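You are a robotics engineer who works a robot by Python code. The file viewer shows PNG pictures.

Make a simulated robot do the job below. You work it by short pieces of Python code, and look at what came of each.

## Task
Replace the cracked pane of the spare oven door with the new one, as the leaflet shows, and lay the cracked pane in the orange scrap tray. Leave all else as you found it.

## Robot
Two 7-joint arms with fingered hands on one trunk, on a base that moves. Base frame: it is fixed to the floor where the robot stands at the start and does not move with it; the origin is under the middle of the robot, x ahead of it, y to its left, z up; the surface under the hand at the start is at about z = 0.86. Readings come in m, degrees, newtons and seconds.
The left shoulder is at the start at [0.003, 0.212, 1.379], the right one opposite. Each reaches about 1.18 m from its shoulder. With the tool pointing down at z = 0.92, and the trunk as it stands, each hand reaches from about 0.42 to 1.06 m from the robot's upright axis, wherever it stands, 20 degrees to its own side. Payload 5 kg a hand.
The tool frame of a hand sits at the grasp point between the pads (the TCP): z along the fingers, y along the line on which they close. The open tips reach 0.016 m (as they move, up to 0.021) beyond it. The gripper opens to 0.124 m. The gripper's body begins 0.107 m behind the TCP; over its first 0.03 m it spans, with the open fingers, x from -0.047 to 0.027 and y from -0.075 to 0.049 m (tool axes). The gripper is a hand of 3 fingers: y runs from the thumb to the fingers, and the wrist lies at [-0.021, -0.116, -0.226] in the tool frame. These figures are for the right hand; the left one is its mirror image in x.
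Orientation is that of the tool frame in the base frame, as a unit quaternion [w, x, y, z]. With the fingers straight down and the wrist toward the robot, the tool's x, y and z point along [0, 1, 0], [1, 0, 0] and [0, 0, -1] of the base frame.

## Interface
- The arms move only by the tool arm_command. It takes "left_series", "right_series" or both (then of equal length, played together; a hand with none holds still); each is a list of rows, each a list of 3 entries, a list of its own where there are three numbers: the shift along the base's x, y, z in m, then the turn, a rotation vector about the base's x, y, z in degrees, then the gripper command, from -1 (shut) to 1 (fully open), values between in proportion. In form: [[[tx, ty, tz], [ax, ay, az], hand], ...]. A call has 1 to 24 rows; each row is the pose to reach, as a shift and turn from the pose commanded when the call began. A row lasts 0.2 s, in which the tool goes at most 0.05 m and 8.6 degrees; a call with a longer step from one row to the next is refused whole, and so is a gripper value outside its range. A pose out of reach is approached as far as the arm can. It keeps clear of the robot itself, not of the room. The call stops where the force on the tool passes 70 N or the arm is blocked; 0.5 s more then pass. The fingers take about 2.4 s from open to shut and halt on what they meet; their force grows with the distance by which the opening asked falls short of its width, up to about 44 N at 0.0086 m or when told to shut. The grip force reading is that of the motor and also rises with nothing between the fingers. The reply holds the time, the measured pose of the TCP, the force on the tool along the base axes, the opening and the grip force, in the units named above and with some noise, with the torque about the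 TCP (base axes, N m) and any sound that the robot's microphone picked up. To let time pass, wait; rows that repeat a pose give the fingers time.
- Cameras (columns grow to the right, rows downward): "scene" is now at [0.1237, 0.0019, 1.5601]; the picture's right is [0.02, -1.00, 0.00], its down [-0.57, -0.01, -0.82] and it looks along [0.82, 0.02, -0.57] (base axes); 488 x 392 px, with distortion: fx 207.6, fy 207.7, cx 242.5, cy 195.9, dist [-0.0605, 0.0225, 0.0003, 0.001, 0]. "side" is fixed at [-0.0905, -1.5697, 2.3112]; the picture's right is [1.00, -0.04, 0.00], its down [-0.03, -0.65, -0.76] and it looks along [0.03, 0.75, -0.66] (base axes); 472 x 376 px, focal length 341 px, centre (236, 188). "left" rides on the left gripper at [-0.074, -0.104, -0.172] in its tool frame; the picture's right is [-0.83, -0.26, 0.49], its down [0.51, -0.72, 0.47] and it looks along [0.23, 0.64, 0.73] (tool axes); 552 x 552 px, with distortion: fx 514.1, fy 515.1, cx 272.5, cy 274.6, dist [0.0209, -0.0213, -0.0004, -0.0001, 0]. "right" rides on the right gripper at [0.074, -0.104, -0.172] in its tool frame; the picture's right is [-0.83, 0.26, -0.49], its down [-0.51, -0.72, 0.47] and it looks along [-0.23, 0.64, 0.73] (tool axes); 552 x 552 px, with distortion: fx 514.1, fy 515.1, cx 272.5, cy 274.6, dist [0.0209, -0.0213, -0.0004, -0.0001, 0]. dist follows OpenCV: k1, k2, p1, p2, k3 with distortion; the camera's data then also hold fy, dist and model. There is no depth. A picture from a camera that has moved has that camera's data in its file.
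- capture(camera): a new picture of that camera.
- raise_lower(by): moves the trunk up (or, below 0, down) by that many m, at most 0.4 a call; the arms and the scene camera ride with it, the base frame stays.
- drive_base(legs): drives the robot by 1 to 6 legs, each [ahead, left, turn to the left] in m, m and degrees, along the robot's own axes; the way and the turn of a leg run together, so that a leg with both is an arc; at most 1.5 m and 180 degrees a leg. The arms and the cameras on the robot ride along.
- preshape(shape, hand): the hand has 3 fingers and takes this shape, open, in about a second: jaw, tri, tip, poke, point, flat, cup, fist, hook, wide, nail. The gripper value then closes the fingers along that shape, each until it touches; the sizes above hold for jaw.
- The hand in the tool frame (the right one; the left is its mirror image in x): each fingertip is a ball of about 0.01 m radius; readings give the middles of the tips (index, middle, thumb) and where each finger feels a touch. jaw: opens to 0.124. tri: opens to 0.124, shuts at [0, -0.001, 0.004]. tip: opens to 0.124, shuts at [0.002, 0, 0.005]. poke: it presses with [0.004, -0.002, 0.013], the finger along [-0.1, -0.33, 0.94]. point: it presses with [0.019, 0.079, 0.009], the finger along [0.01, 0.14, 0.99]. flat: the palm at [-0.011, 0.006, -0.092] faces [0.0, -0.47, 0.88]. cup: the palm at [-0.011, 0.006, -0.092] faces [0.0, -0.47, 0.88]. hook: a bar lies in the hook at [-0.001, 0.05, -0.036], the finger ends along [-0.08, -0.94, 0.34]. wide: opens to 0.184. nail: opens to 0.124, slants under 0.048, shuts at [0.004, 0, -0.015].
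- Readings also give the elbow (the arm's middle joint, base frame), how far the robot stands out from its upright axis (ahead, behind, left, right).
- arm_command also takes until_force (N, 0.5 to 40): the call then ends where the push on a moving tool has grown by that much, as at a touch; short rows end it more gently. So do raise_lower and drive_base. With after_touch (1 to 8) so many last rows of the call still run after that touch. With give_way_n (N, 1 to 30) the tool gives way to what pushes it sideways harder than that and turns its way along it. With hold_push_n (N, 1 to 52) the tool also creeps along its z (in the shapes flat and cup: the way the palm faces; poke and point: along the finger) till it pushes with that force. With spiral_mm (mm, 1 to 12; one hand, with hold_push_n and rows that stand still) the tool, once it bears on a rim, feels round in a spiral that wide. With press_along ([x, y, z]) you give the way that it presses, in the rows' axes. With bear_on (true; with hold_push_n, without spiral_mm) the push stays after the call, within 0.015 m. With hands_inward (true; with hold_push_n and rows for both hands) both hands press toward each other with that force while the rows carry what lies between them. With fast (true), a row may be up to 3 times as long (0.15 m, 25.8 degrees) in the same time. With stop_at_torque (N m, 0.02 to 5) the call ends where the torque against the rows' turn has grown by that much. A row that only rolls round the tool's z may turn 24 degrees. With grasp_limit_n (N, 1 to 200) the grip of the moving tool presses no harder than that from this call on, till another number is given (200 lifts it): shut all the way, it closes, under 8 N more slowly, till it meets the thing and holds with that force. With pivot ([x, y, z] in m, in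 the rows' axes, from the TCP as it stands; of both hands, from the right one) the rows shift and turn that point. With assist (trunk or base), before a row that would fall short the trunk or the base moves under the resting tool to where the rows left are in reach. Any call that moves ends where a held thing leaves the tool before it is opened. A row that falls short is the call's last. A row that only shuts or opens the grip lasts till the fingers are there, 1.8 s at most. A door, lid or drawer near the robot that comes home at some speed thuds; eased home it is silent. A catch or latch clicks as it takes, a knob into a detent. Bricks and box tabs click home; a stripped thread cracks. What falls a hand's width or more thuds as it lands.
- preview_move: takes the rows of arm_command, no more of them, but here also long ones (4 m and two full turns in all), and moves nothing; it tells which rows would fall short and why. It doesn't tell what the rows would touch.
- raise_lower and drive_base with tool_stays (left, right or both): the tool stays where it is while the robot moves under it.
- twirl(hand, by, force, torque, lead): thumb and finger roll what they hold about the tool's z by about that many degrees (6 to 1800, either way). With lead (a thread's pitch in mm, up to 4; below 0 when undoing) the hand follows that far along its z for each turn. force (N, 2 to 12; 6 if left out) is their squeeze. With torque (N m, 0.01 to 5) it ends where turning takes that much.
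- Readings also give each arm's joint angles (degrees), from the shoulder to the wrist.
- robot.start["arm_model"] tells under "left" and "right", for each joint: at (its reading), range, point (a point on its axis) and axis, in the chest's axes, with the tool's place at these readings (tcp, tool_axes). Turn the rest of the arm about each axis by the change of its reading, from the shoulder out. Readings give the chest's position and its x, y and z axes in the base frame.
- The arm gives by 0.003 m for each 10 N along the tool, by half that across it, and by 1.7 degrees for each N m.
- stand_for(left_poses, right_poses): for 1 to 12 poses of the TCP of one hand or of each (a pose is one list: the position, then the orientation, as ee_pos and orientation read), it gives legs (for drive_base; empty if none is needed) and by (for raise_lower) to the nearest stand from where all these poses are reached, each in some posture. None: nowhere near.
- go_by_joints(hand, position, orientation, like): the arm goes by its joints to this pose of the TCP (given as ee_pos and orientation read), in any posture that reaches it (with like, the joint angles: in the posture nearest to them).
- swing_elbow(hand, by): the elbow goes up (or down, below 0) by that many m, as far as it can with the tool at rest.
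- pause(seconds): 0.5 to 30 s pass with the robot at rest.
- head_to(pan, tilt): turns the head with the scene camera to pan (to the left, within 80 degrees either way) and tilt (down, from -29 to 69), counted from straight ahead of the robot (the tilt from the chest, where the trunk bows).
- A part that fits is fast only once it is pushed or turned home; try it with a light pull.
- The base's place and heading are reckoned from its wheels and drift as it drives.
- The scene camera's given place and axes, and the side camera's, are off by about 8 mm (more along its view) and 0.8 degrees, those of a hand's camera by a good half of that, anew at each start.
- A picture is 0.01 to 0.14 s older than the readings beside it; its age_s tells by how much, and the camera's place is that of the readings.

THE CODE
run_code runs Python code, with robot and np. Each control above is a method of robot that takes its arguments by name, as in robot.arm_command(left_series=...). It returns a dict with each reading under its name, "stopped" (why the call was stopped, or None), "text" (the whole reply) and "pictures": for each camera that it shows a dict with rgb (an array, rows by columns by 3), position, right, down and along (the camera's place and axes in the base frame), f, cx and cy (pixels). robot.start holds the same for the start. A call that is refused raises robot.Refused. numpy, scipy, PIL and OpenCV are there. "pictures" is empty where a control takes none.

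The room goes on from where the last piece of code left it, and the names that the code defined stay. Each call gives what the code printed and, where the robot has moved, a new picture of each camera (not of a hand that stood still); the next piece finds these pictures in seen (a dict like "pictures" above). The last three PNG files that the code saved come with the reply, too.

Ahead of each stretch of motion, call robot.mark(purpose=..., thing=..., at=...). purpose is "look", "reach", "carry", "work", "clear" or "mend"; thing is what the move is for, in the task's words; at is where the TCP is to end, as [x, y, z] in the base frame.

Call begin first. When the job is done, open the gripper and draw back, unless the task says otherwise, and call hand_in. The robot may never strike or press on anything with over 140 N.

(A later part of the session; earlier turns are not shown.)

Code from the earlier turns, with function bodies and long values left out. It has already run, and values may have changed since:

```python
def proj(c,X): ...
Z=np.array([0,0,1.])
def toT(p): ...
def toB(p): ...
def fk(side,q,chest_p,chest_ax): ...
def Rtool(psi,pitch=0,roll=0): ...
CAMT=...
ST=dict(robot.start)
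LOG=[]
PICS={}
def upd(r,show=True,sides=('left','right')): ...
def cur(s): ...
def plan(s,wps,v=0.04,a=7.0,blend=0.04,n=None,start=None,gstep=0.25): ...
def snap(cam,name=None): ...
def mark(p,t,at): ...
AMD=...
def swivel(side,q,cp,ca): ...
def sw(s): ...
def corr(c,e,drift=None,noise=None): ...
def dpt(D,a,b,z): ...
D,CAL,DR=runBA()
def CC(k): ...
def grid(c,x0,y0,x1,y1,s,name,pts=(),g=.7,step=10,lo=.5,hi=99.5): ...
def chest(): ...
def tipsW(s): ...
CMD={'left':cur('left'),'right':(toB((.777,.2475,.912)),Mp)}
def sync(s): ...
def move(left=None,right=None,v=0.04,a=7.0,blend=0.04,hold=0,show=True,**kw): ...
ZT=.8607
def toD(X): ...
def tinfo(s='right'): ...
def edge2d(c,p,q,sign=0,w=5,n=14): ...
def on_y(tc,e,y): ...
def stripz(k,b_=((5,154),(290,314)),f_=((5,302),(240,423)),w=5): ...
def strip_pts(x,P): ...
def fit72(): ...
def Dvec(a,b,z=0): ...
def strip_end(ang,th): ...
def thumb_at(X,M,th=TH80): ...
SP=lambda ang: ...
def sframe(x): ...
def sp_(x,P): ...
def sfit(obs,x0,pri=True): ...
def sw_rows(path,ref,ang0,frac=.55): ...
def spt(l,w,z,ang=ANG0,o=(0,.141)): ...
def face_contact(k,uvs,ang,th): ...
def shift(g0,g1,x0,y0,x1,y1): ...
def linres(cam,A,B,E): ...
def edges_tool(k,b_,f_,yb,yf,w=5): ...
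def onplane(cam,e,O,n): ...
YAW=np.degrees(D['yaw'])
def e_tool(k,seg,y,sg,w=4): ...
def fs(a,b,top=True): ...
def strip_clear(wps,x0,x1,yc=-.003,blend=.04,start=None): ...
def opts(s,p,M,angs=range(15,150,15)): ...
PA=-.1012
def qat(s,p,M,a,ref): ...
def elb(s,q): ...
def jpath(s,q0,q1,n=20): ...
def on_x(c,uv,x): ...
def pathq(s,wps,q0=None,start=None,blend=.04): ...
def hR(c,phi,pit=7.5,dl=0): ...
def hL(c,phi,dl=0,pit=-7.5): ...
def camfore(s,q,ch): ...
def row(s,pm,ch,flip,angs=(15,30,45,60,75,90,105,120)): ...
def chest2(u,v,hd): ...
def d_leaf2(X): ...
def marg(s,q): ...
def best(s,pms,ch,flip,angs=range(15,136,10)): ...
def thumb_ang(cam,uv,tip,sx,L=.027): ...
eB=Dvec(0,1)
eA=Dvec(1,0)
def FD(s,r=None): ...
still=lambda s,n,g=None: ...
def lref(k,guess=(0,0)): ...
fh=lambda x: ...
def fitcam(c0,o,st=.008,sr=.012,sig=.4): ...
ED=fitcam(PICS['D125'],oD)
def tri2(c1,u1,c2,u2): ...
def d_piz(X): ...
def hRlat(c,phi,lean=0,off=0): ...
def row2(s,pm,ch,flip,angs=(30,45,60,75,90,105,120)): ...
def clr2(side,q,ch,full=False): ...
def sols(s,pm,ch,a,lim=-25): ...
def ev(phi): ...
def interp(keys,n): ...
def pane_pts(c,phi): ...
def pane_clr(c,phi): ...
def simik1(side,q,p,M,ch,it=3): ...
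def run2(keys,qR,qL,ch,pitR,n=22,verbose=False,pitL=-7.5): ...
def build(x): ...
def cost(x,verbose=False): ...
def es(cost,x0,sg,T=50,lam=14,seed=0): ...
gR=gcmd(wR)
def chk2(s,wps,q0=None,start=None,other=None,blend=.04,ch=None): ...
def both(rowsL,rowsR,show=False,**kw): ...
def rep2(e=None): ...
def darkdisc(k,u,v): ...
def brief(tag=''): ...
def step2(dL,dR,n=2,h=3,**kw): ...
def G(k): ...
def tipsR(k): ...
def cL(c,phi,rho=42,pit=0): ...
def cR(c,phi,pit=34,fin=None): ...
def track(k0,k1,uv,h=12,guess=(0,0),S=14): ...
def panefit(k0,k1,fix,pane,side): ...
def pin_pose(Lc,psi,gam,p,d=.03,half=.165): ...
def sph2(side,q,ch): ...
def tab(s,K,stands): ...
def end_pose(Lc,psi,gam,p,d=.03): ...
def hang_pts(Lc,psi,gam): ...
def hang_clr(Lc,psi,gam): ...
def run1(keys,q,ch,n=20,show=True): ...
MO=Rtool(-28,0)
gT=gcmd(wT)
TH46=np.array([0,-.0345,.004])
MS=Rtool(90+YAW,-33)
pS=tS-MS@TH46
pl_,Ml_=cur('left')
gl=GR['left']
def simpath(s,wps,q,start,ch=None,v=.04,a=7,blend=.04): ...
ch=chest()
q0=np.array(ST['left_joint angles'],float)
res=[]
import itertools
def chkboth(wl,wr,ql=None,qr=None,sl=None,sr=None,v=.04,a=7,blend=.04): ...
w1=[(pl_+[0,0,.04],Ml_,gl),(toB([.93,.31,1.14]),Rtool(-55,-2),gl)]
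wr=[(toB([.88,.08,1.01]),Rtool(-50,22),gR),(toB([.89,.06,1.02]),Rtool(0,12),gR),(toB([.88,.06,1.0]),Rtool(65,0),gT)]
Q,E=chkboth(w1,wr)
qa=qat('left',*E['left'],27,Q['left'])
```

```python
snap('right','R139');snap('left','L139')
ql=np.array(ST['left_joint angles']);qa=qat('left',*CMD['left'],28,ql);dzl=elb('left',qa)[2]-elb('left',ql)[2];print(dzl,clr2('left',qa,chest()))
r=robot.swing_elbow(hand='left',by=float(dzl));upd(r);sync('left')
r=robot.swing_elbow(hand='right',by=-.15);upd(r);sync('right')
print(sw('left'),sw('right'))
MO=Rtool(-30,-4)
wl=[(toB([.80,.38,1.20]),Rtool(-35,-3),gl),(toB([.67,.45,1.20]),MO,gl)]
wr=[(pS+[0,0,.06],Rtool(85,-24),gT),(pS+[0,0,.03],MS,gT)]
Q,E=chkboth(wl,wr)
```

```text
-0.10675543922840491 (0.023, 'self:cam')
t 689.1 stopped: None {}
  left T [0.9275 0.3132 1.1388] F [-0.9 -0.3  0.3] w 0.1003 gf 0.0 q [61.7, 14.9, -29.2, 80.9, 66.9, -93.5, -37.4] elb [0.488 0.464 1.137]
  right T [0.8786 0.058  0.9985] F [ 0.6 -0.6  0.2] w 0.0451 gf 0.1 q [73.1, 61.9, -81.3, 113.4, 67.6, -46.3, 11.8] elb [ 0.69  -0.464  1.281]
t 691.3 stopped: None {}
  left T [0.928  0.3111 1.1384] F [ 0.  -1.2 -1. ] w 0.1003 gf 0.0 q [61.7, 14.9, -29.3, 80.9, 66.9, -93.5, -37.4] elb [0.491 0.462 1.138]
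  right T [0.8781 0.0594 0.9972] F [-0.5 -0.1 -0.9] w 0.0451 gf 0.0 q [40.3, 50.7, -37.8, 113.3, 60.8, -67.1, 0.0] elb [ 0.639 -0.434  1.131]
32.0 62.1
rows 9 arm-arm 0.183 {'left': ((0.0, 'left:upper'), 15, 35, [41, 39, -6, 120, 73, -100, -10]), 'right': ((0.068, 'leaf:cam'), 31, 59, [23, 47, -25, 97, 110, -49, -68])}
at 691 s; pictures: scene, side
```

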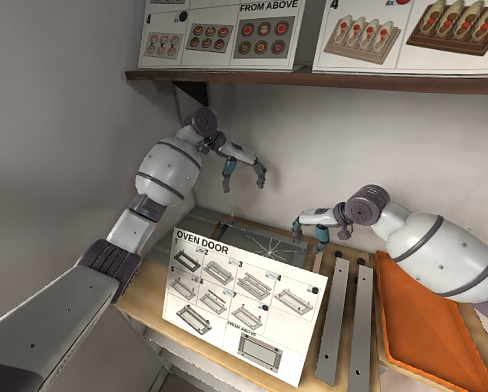

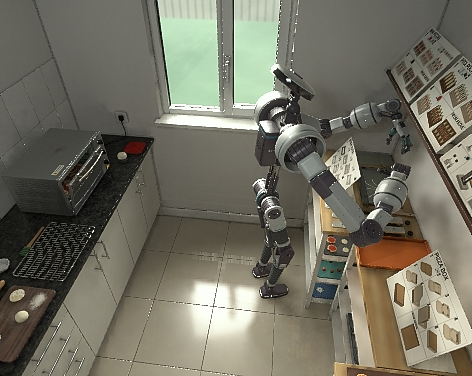

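```python
ch=chest();ql=np.array(ST['left_joint angles'],float)
Lc=dpt(D,PA,.176,.8804)
qr=Q['right'].copy();QR=[]
for gam,p in((5,35),(20,42),(35,42),(50,40),(65,36),(75,32)):
    qr=simik1('right',qr,*end_pose(Lc,90+YAW,gam,p),ch,12);QR.append(qr);print(gam,p,qr.round(),clr2('right',qr,ch),round(swivel('right',qr,*ch)))
Xp=np.vstack([hang_pts(Lc,90+YAW,g) for g in(40,55,65,75,85)])
for (u,v,z,ps,pi_,ro) in((.70,.42,1.21,-28,-4,0),(.70,.42,1.21,-20,-4,0),(.70,.42,1.21,-28,-4,-8),(.72,.44,1.21,-28,0,-6),(.68,.42,1.21,-22,0,-6),(.68,.42,1.21,-15,0,-6),(.70,.45,1.21,-20,0,-8),(.66,.40,1.21,-15,0,-8)):
    Mo=Rtool(ps,pi_,ro)
    q2,e2,m2,g2=simpath('left',[(toB([.80,.37,1.20]),Rtool((ps-50)/2,pi_/2,ro/2),gl),(toB([u,v,z]),Mo,gl)],ql,CMD['left'])
    A,ra,_=sph2('left',q2,ch);aa=9
    for q in QR:
        B,rb,_=sph2('right',q,ch);aa=min(aa,(np.linalg.norm(A[:,None]-B[None],axis=2)-ra[:,None]-rb[None]).min())
    ap=(np.linalg.norm(A[:,None]-Xp[None],axis=2)-ra[:,None]).min()
    cp=e2[0]+Mo@CAMT['left'][0];al=Mo@np.array([.23,.64,.73])
    print((u,v,z,ps,pi_,ro),m2,round(g2),'arm',round(aa,3),'pane',round(ap,3),toT(cp).round(3),'looks',toT(cp+al*(.885-cp[2])/al[2]).round(2))
```

```text
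5 35 [ 24.  42. -27.  96. 108. -47. -69.] (0.072, 'self:cam') 56
20 42 [ 25.  42. -24. 100. 112. -46. -67.] (0.073, 'self:cam') 53
35 42 [ 32.  43. -28. 104. 107. -44. -55.] (0.079, 'self:cam') 53
50 40 [ 43.  42. -35. 105.  98. -43. -41.] (0.087, 'self:cam') 53
65 36 [ 55.  36. -43. 103.  89. -45. -28.] (0.092, 'self:cam') 54
75 32 [ 62.  31. -47.  99.  83. -48. -21.] (0.086, 'shelf:wrist') 54
(0.7, 0.42, 1.21, -28, -4, 0) (0.012, 'left:upper') 15 arm 0.103 pane 0.042 [0.563 0.409 1.374] looks [1.08 0.32 0.88]
(0.7, 0.42, 1.21, -20, -4, 0) (0.012, 'left:upper') 14 arm 0.105 pane 0.044 [0.566 0.39  1.374] looks [1.09 0.38 0.88]
(0.7, 0.42, 1.21, -28, -4, -8) (0.018, 'left:upper') 13 arm 0.103 pane 0.04 [0.574 0.431 1.383] looks [1.04 0.28 0.88]
(0.72, 0.44, 1.21, -28, 0, -6) (0.011, 'left:upper') 11 arm 0.091 pane 0.03 [0.602 0.44  1.389] looks [1.03 0.33 0.88]
(0.68, 0.42, 1.21, -22, 0, -6) (0.01, 'left:upper') 10 arm 0.12 pane 0.056 [0.563 0.407 1.389] looks [1.   0.34 0.88]
(0.68, 0.42, 1.21, -15, 0, -6) (0.011, 'left:upper') 10 arm 0.122 pane 0.059 [0.565 0.393 1.389] looks [1.01 0.38 0.88]
(0.7, 0.45, 1.21, -20, 0, -8) (0.007, 'left:upper') 11 arm 0.113 pane 0.05 [0.585 0.439 1.391] looks [1.02 0.37 0.88]
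(0.66, 0.4, 1.21, -15, 0, -8) (0.015, 'left:upper') 9 arm 0.136 pane 0.073 [0.547 0.379 1.391] looks [0.98 0.35 0.88]
at 691 s; pictures: none, as the robot has not moved
```

```python
MO=Rtool(-25,0,-10);pO=toB([.68,.40,1.21])
wl=[(toB([.80,.36,1.20]),Rtool(-38,0,-5),gl),(pO,MO,gl)]
Q,E=chkboth(wl,wr)
r=move(left=wl,right=wr,hold=1)
snap('right','R140');snap('left','L140');tinfo();print([toT(t).round(4) for t in tipsW('right')],sw('left'),sw('right'))
```

```text
rows 8 arm-arm 0.182 {'left': ((0.019, 'left:upper'), 9, 32, [45, 34, -10, 119, 73, -106, 4]), 'right': ((0.068, 'leaf:cam'), 31, 60, [23, 47, -26, 97, 110, -49, -68])}
t 693.2 stopped: stopped in row 8 (left hand): the arm was blocked (forearm on something outside); the commanded pose is now the measured one {}
  left T [0.7557 0.3728 1.2048] F [-1.6  0.4 -0.3] w 0.1005 gf 0.1 q [53.8, 33.2, -22.5, 110.2, 72.9, -97.7, -3.7] elb [0.365 0.567 1.127]
  right T [0.879  0.0624 0.966 ] F [-0.1  0.1 -0.2] w 0.0453 gf 0.2 q [28.2, 51.9, -30.5, 104.6, 94.4, -46.6, -46.0] elb [ 0.591 -0.462  1.104]
  extra {'the left forearm leant on something, up to 44 N': ''}
  tips [[7.6, 31.9, 4.4], [-15.1, 33.3, 4.2], [0.3, -34.3, 2.5]] touch rel None torque [ 0.02 -0.02  0.02]
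[array([0.8748, 0.094 , 0.9747]), array([0.8975, 0.0929, 0.9753]), array([0.8754, 0.0321, 0.9501])] 38.8 63.7
at 693 s; pictures: scene, right, left, side
```

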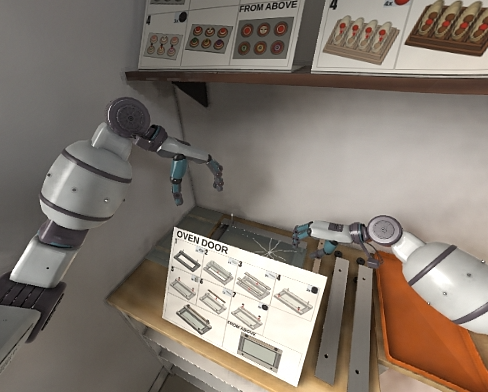

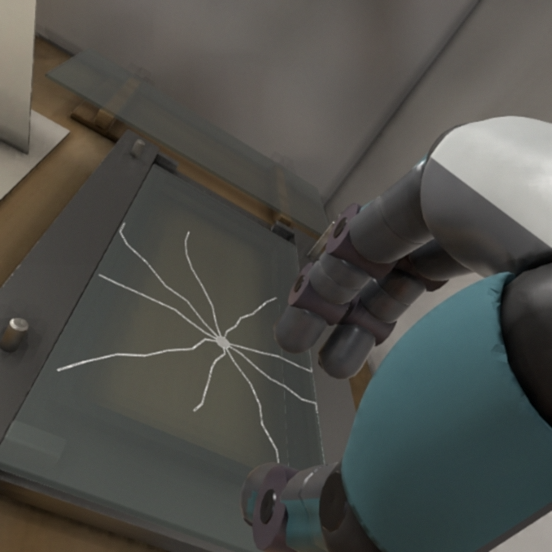

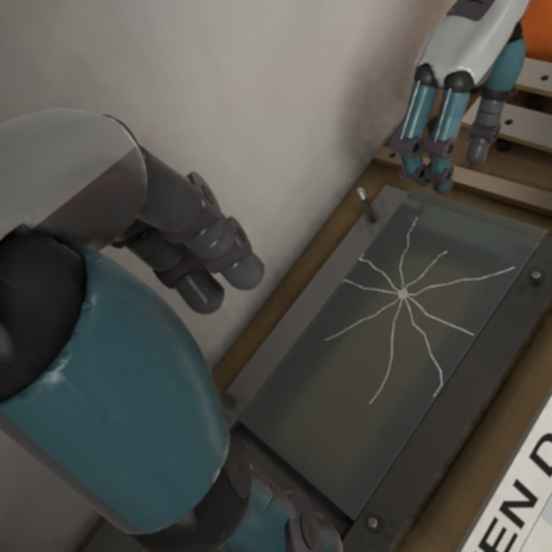

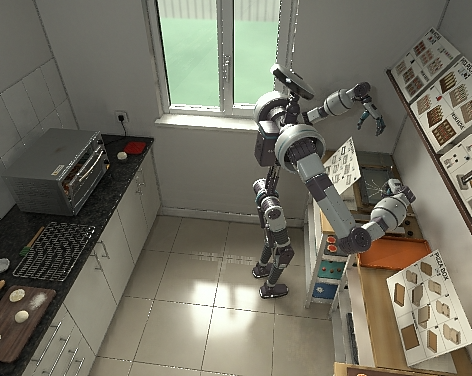

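```python
k=snap('side','D140');c=corr(k,ED)
pts=[]
for u in np.arange(-.8,.6,.1):
    for z in(.8,.9,1.0): 
        x=proj(c,toB([u,.645,z]))[0];pts.append((x[0],x[1],{.8:'red',.9:'yellow',1.0:'cyan'}[z]))
grid(k,140,40,400,220,6,'a.png',pts,step=20)
print(AMD['left']['rg'].tolist());t,T,P_,A_=fk('left',np.array(ST['left_joint angles']),*chest());print(toT(P_).round(3))
t,T,P_,A_=fk('left',np.zeros(7),*chest());print(toT(P_).round(3),toT(A_).round(2),toT(t))
print({k:v for k,v in ST.items() if 'stand' in k})
```

```text
[[-66.0, 170.0], [-23.0, 147.0], [-147.0, 147.0], [2.0, 144.0], [-164.0, 164.0], [-115.0, 115.0], [-172.0, 172.0]]
[[0.19  0.135 1.379]
 [0.159 0.213 1.379]
 [0.211 0.319 1.298]
 [0.364 0.566 1.128]
 [0.481 0.554 1.215]
 [0.68  0.476 1.425]
 [0.706 0.454 1.382]]
[[0.19  0.135 1.379]
 [0.159 0.213 1.379]
 [0.144 0.207 1.237]
 [0.143 0.207 0.9  ]
 [0.095 0.188 0.763]
 [0.064 0.175 0.465]
 [0.058 0.173 0.41 ]] [[ 0.37 -0.93 -0.  ]
 [ 0.92  0.37 -0.11]
 [ 0.1   0.04  0.99]
 [ 0.37 -0.93 -0.  ]
 [ 0.1   0.04  0.99]
 [ 0.37 -0.93 -0.  ]
 [ 0.1   0.04  0.99]] [0.0065 0.1293 0.2212]
{'stands out': [0.694, 0.26, 0.554, 0.675]}
at 693 s; pictures: a.png
```

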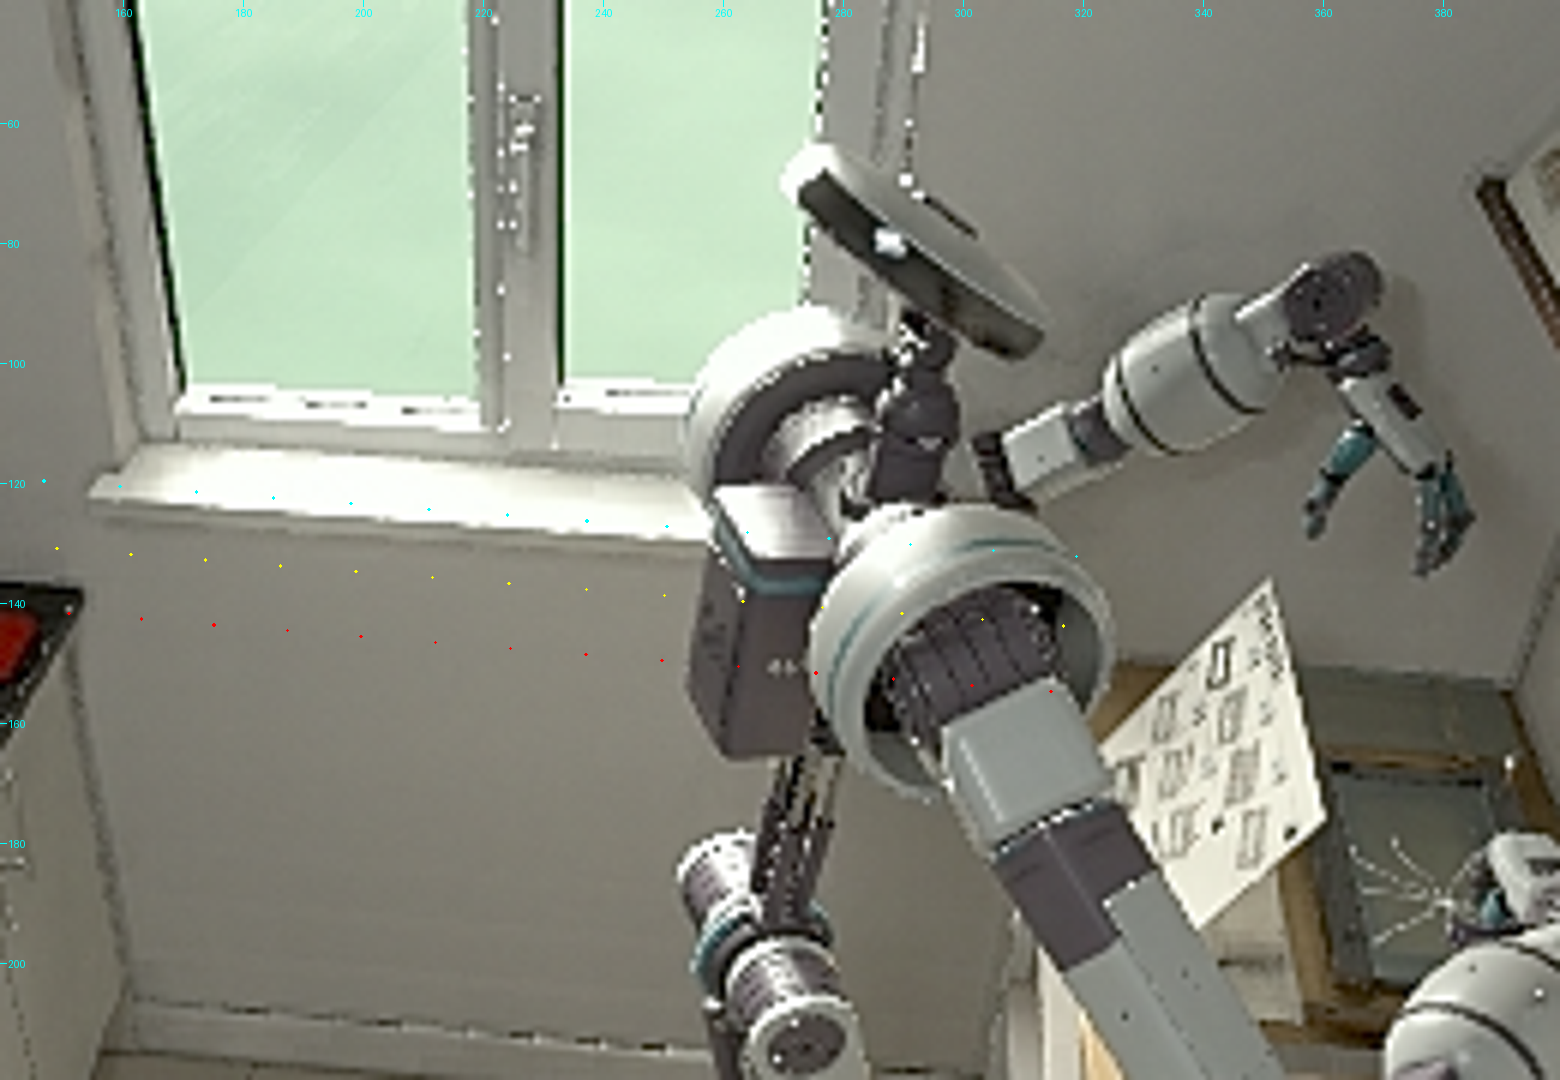

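```python
def overlay(k,name,box=(0,0,552,552),s=3,c=None,extra_=(),g=.6):
    c=c or CC(k);pts=[]
    def line(A,B,col,n=25):
        for x in proj(c,np.linspace(A,B,n)): pts.append((x[0],x[1],col))
    for b in(-.195,.195): line(dpt(D,-.2205,b,.8727),dpt(D,.018,b,.8727),'red')
    for a in(-.018,-.1845,.018,-.2205): line(dpt(D,a,-.195,.885),dpt(D,a,.195,.885),'yellow',40)
    for b in(-.14,.14):
        line(dpt(D,0,b,.885),dpt(D,0,b,.9442),'cyan',6);line(dpt(D,-.2025,b,.885),dpt(D,-.2025,b,.9),'cyan',3)
    for A,B,col in extra_: line(A,B,col)
    grid(PICS[k],*box,s,name,pts,g=g,step=20)
ex=[(dpt(D,PA-.0825,-.2005,.8898),dpt(D,PA+.0825,-.2005,.8898),'lime'),(toB([.72,.015,.8727]),toB([1.04,.015,.8727]),'magenta')]
overlay('R140','a.png',extra_=ex);overlay('R139','b.png',extra_=ex);overlay('L140','c.png',(276,60,552,336),6,extra_=ex)
```

```text
at 693 s; pictures: a.png, b.png, c.png
```

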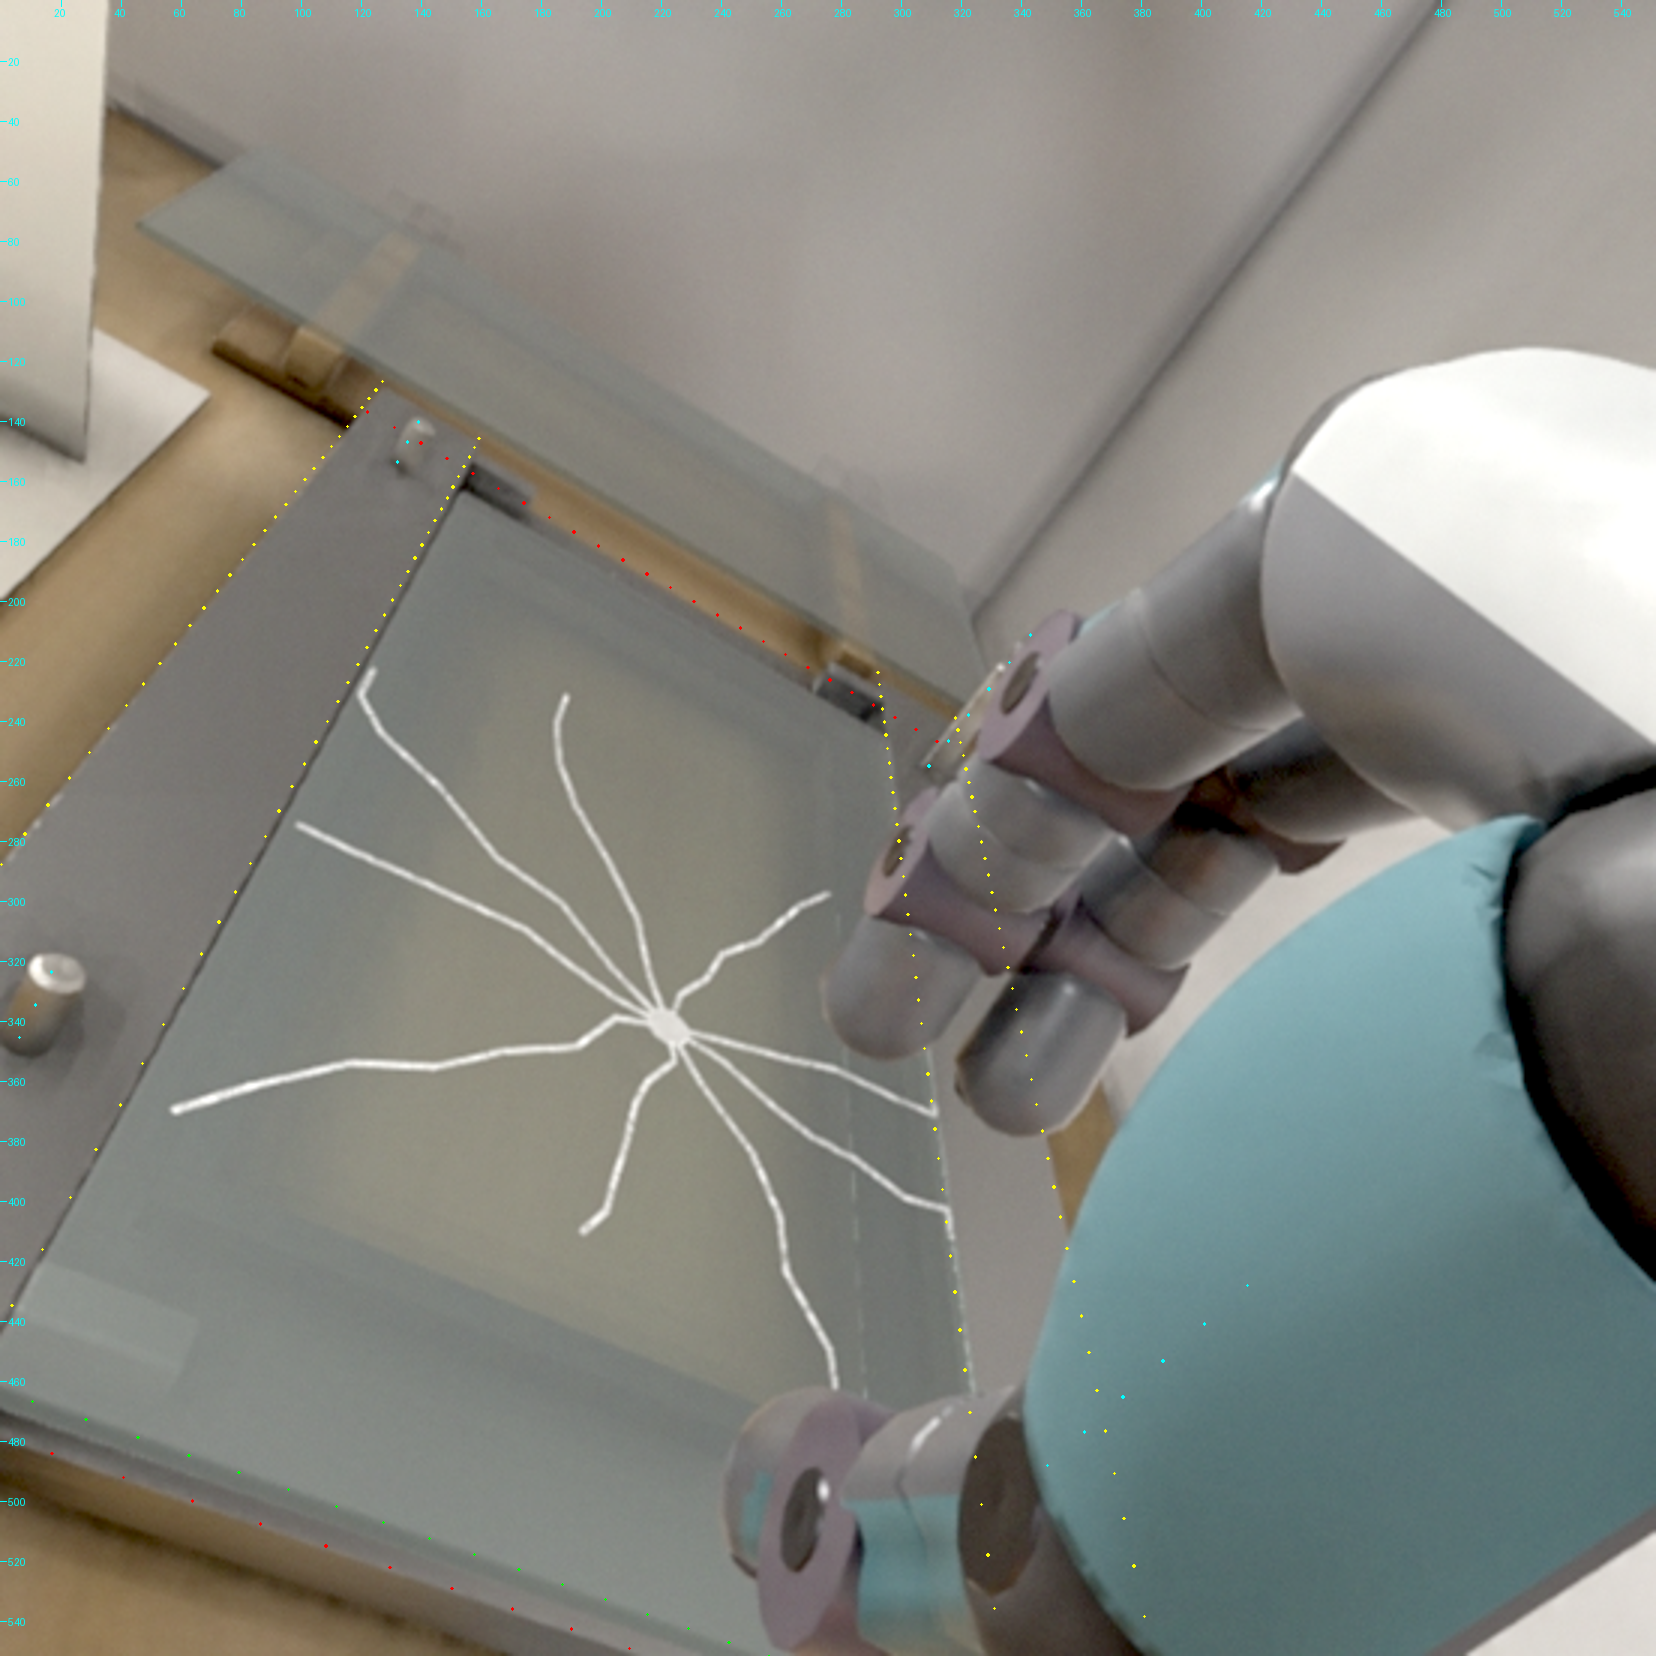

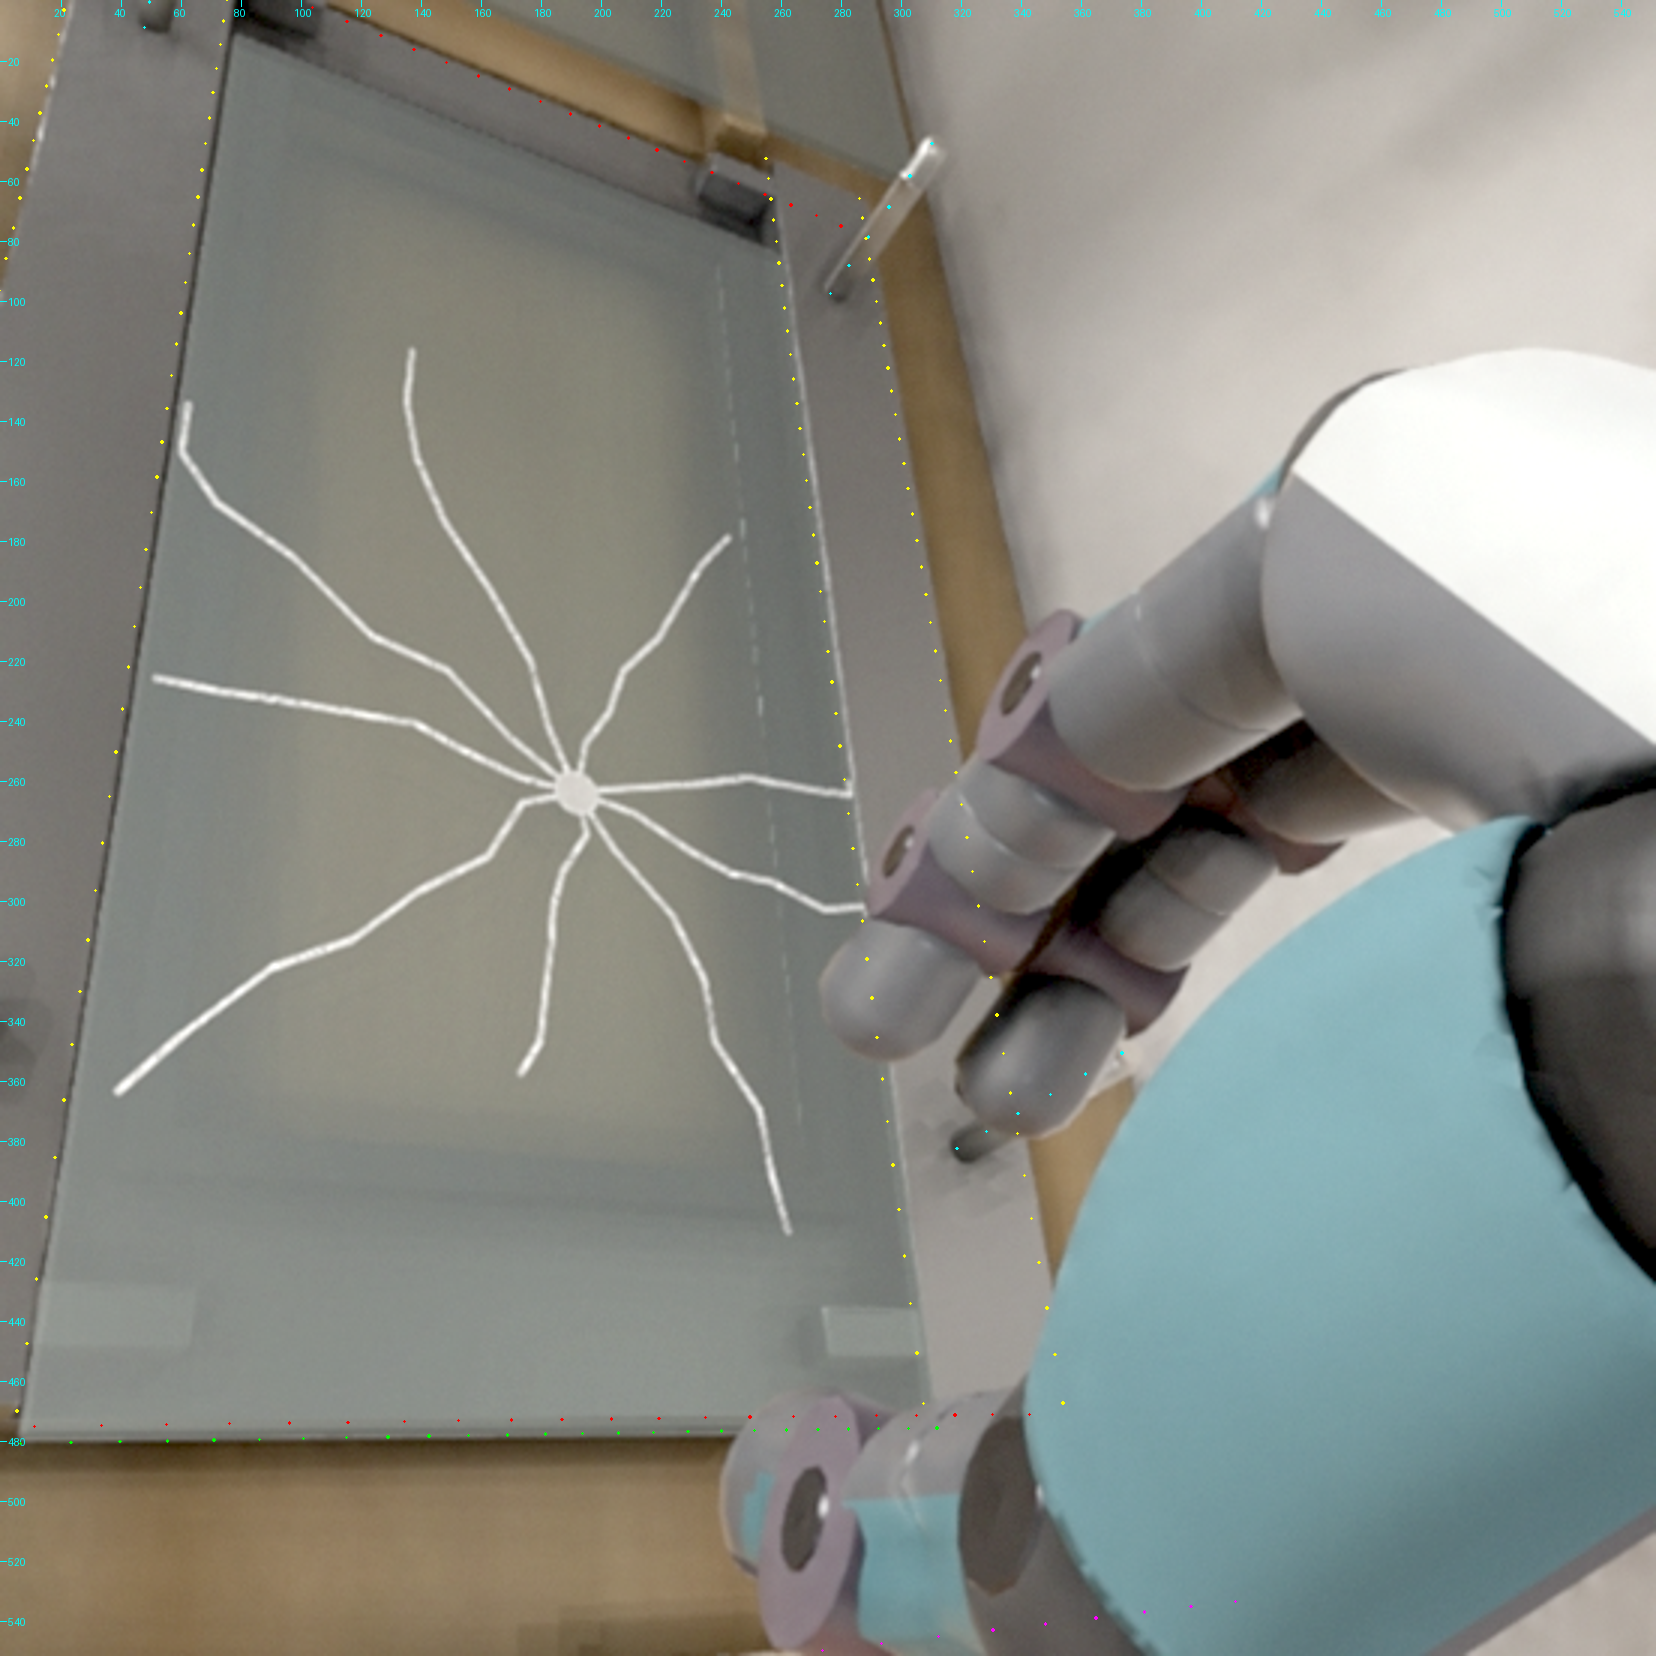

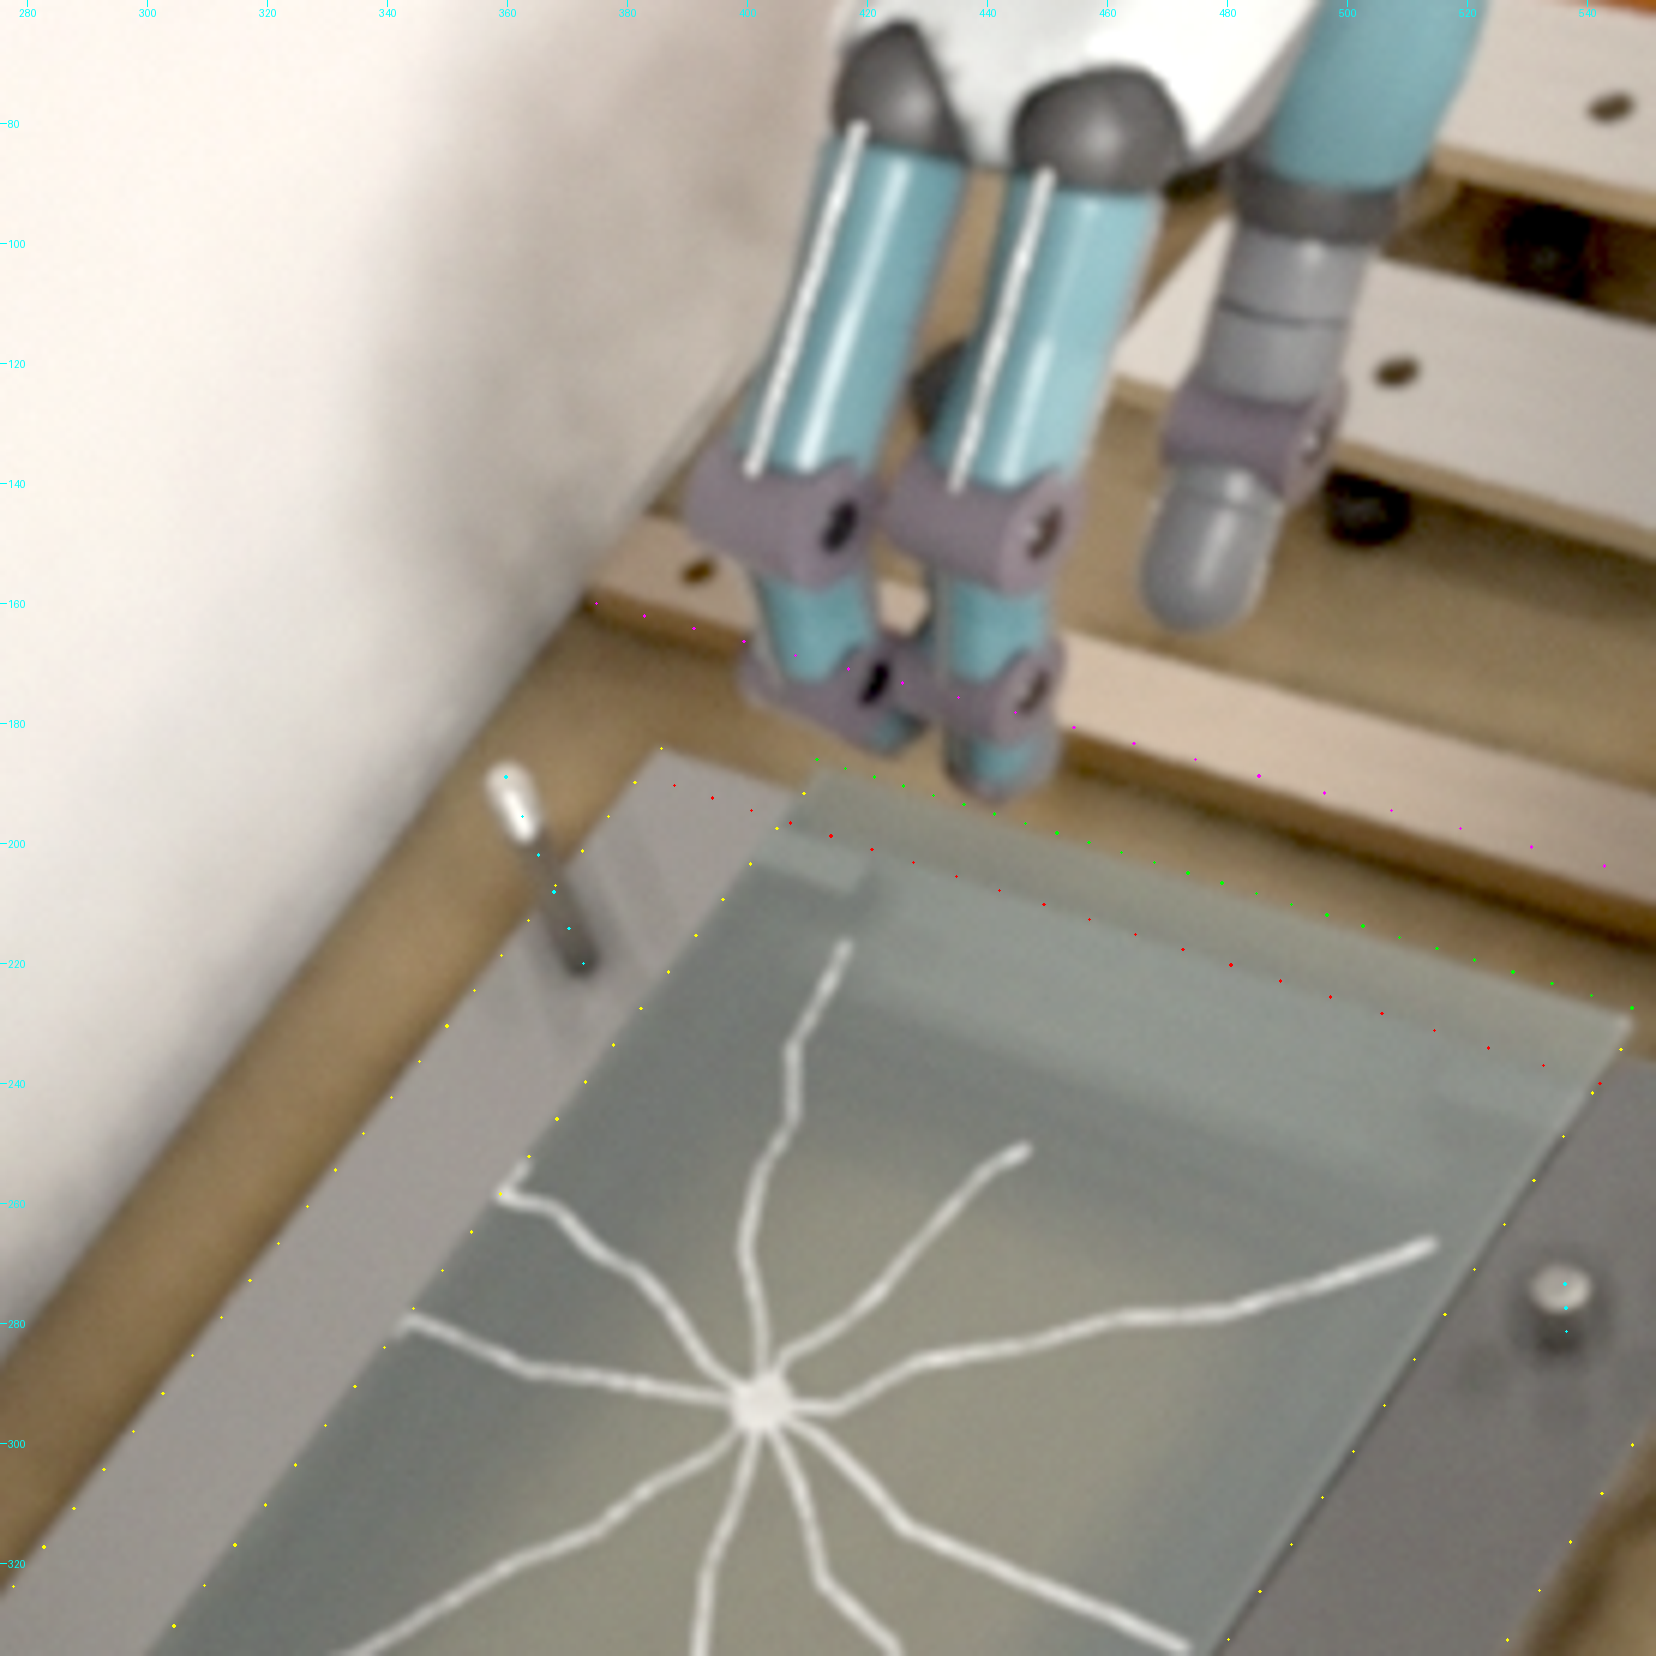

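```python
def thumbD(b,z,M,th=TH46,a=PA): return dpt(D,a,b,z)-M@th
def beak(tag=''):
    s='right';p,M=cur(s);t=np.array(ST[s+'_fingertips']);to=LOG[-1].get(s+'_touch') or [None]*3;f=np.array(LOG[-1].get(s+'_mean force',ST[s+'_force']))
    print(tag,ST['clock'],'F a,b,z',np.array([f@eA,f@eB,f[2]]).round(1),'w',ST[s+'_grip_width'],'gf',ST[s+'_gripper_force'],'tq',np.array([ST[s+'_wrist_torque']@x for x in(eA,eB,Z)]).round(2),'q',np.round(ST[s+'_joint angles']).astype(int).tolist(),'sw',sw(s))
    for i in range(3): print('     ',i,(t[i]*1000).round(1),'D',toD(p+M@t[i]).round(4),'' if to[i] is None else 'touch a,b,z %s'%(np.array([(M@(np.array(to[i])-t[i]))@x for x in(eA,eB,Z)])*1000).round(1))
TH46=np.array([0,-.0343,.003])
wr=[(thumbD(-.2165,.915,MS),MS,gT),(thumbD(-.215,.8765,MS),MS,gT)]
chk2('right',wr,start=CMD['right'])
mark('reach','cracked pane',wr[-1][0])
r=move(right=wr,v=.018,a=5,blend=.02,hold=2,show=False);print(r['stopped']);beak();snap('left','L141');snap('right','R141')
overlay('L141','a.png',(352,100,552,300),7,extra_=ex)
```

```text
chk right {'self': (0.069, 'cam')} margin [87, 68, 118, 40, 54, 66, 101] swivel 59 q [21, 45, -25, 95, 110, -49, -71] arm-arm 
None
 695.7 F a,b,z [-0.1 -0.2 -0.1] w 0.0453 gf 0.1 tq [-0.02  0.01  0.  ] q [21, 44, -24, 95, 109, -49, -71] sw 57.6
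      0 [ 7.6 31.9  4.4] D [-0.109  -0.1586  0.9139] 
      1 [-15.1  33.3   4.2] D [-0.0864 -0.1575  0.915 ] 
      2 [  0.3 -34.3   2.5] D [-0.1016 -0.215   0.8793]
at 696 s; pictures: scene, right, side, a.png
```

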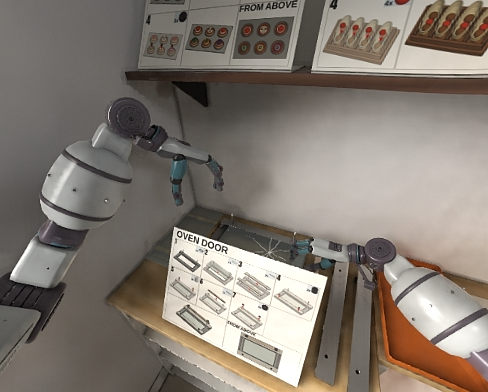

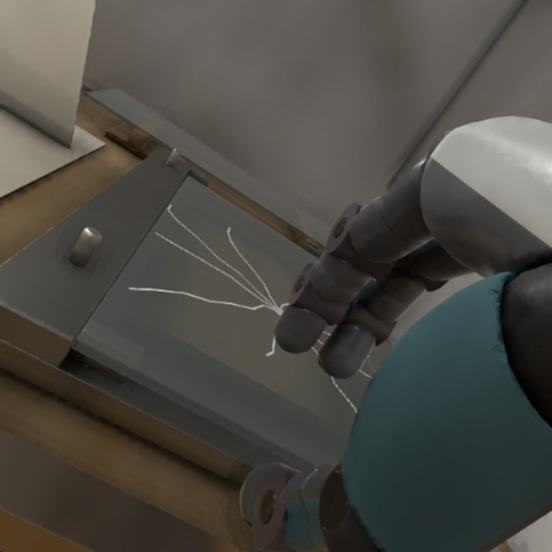

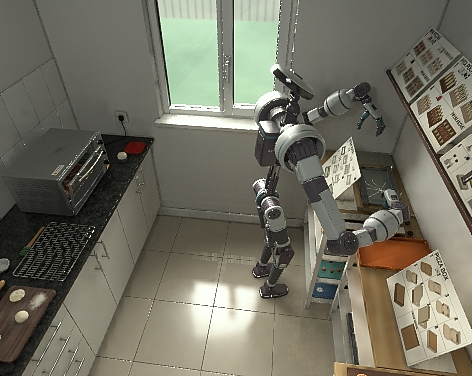

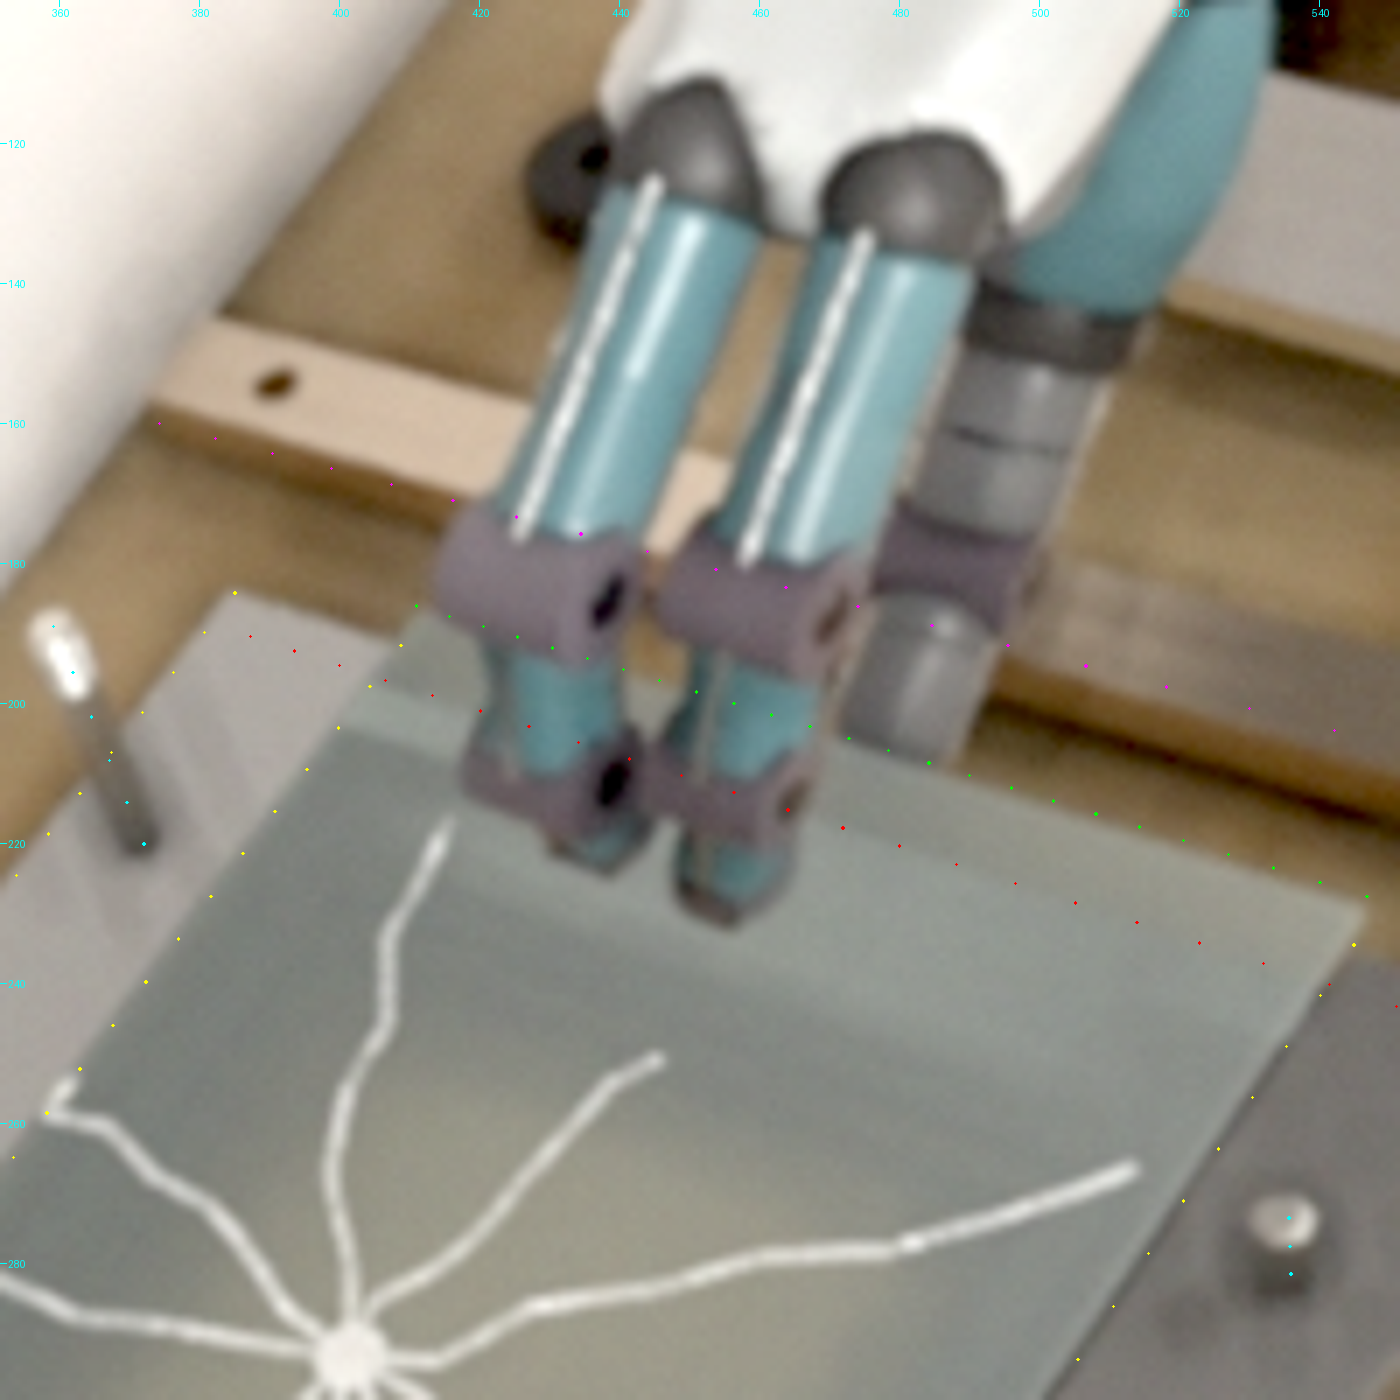

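```python
overlay('R141','a.png',(0,130,260,470),5,extra_=ex)
segs=[(dpt(D,-.2205,-.15,.885),dpt(D,-.2205,.17,.885),0),(dpt(D,-.218,-.195,.885),dpt(D,-.187,-.195,.885),0),(dpt(D,-.22,-.195,ZT),dpt(D,-.11,-.195,ZT),0)]
c=CC('R141');print(proj(c,[dpt(D,-.2025,-.14,.9),dpt(D,-.2025,.14,.9),dpt(D,-.1845,-.195,.885)]))
```

```text
[[ 90.6844 231.2029]
 [176.1345 148.8538]
 [ 72.7655 339.3309]]
at 696 s; pictures: a.png
```

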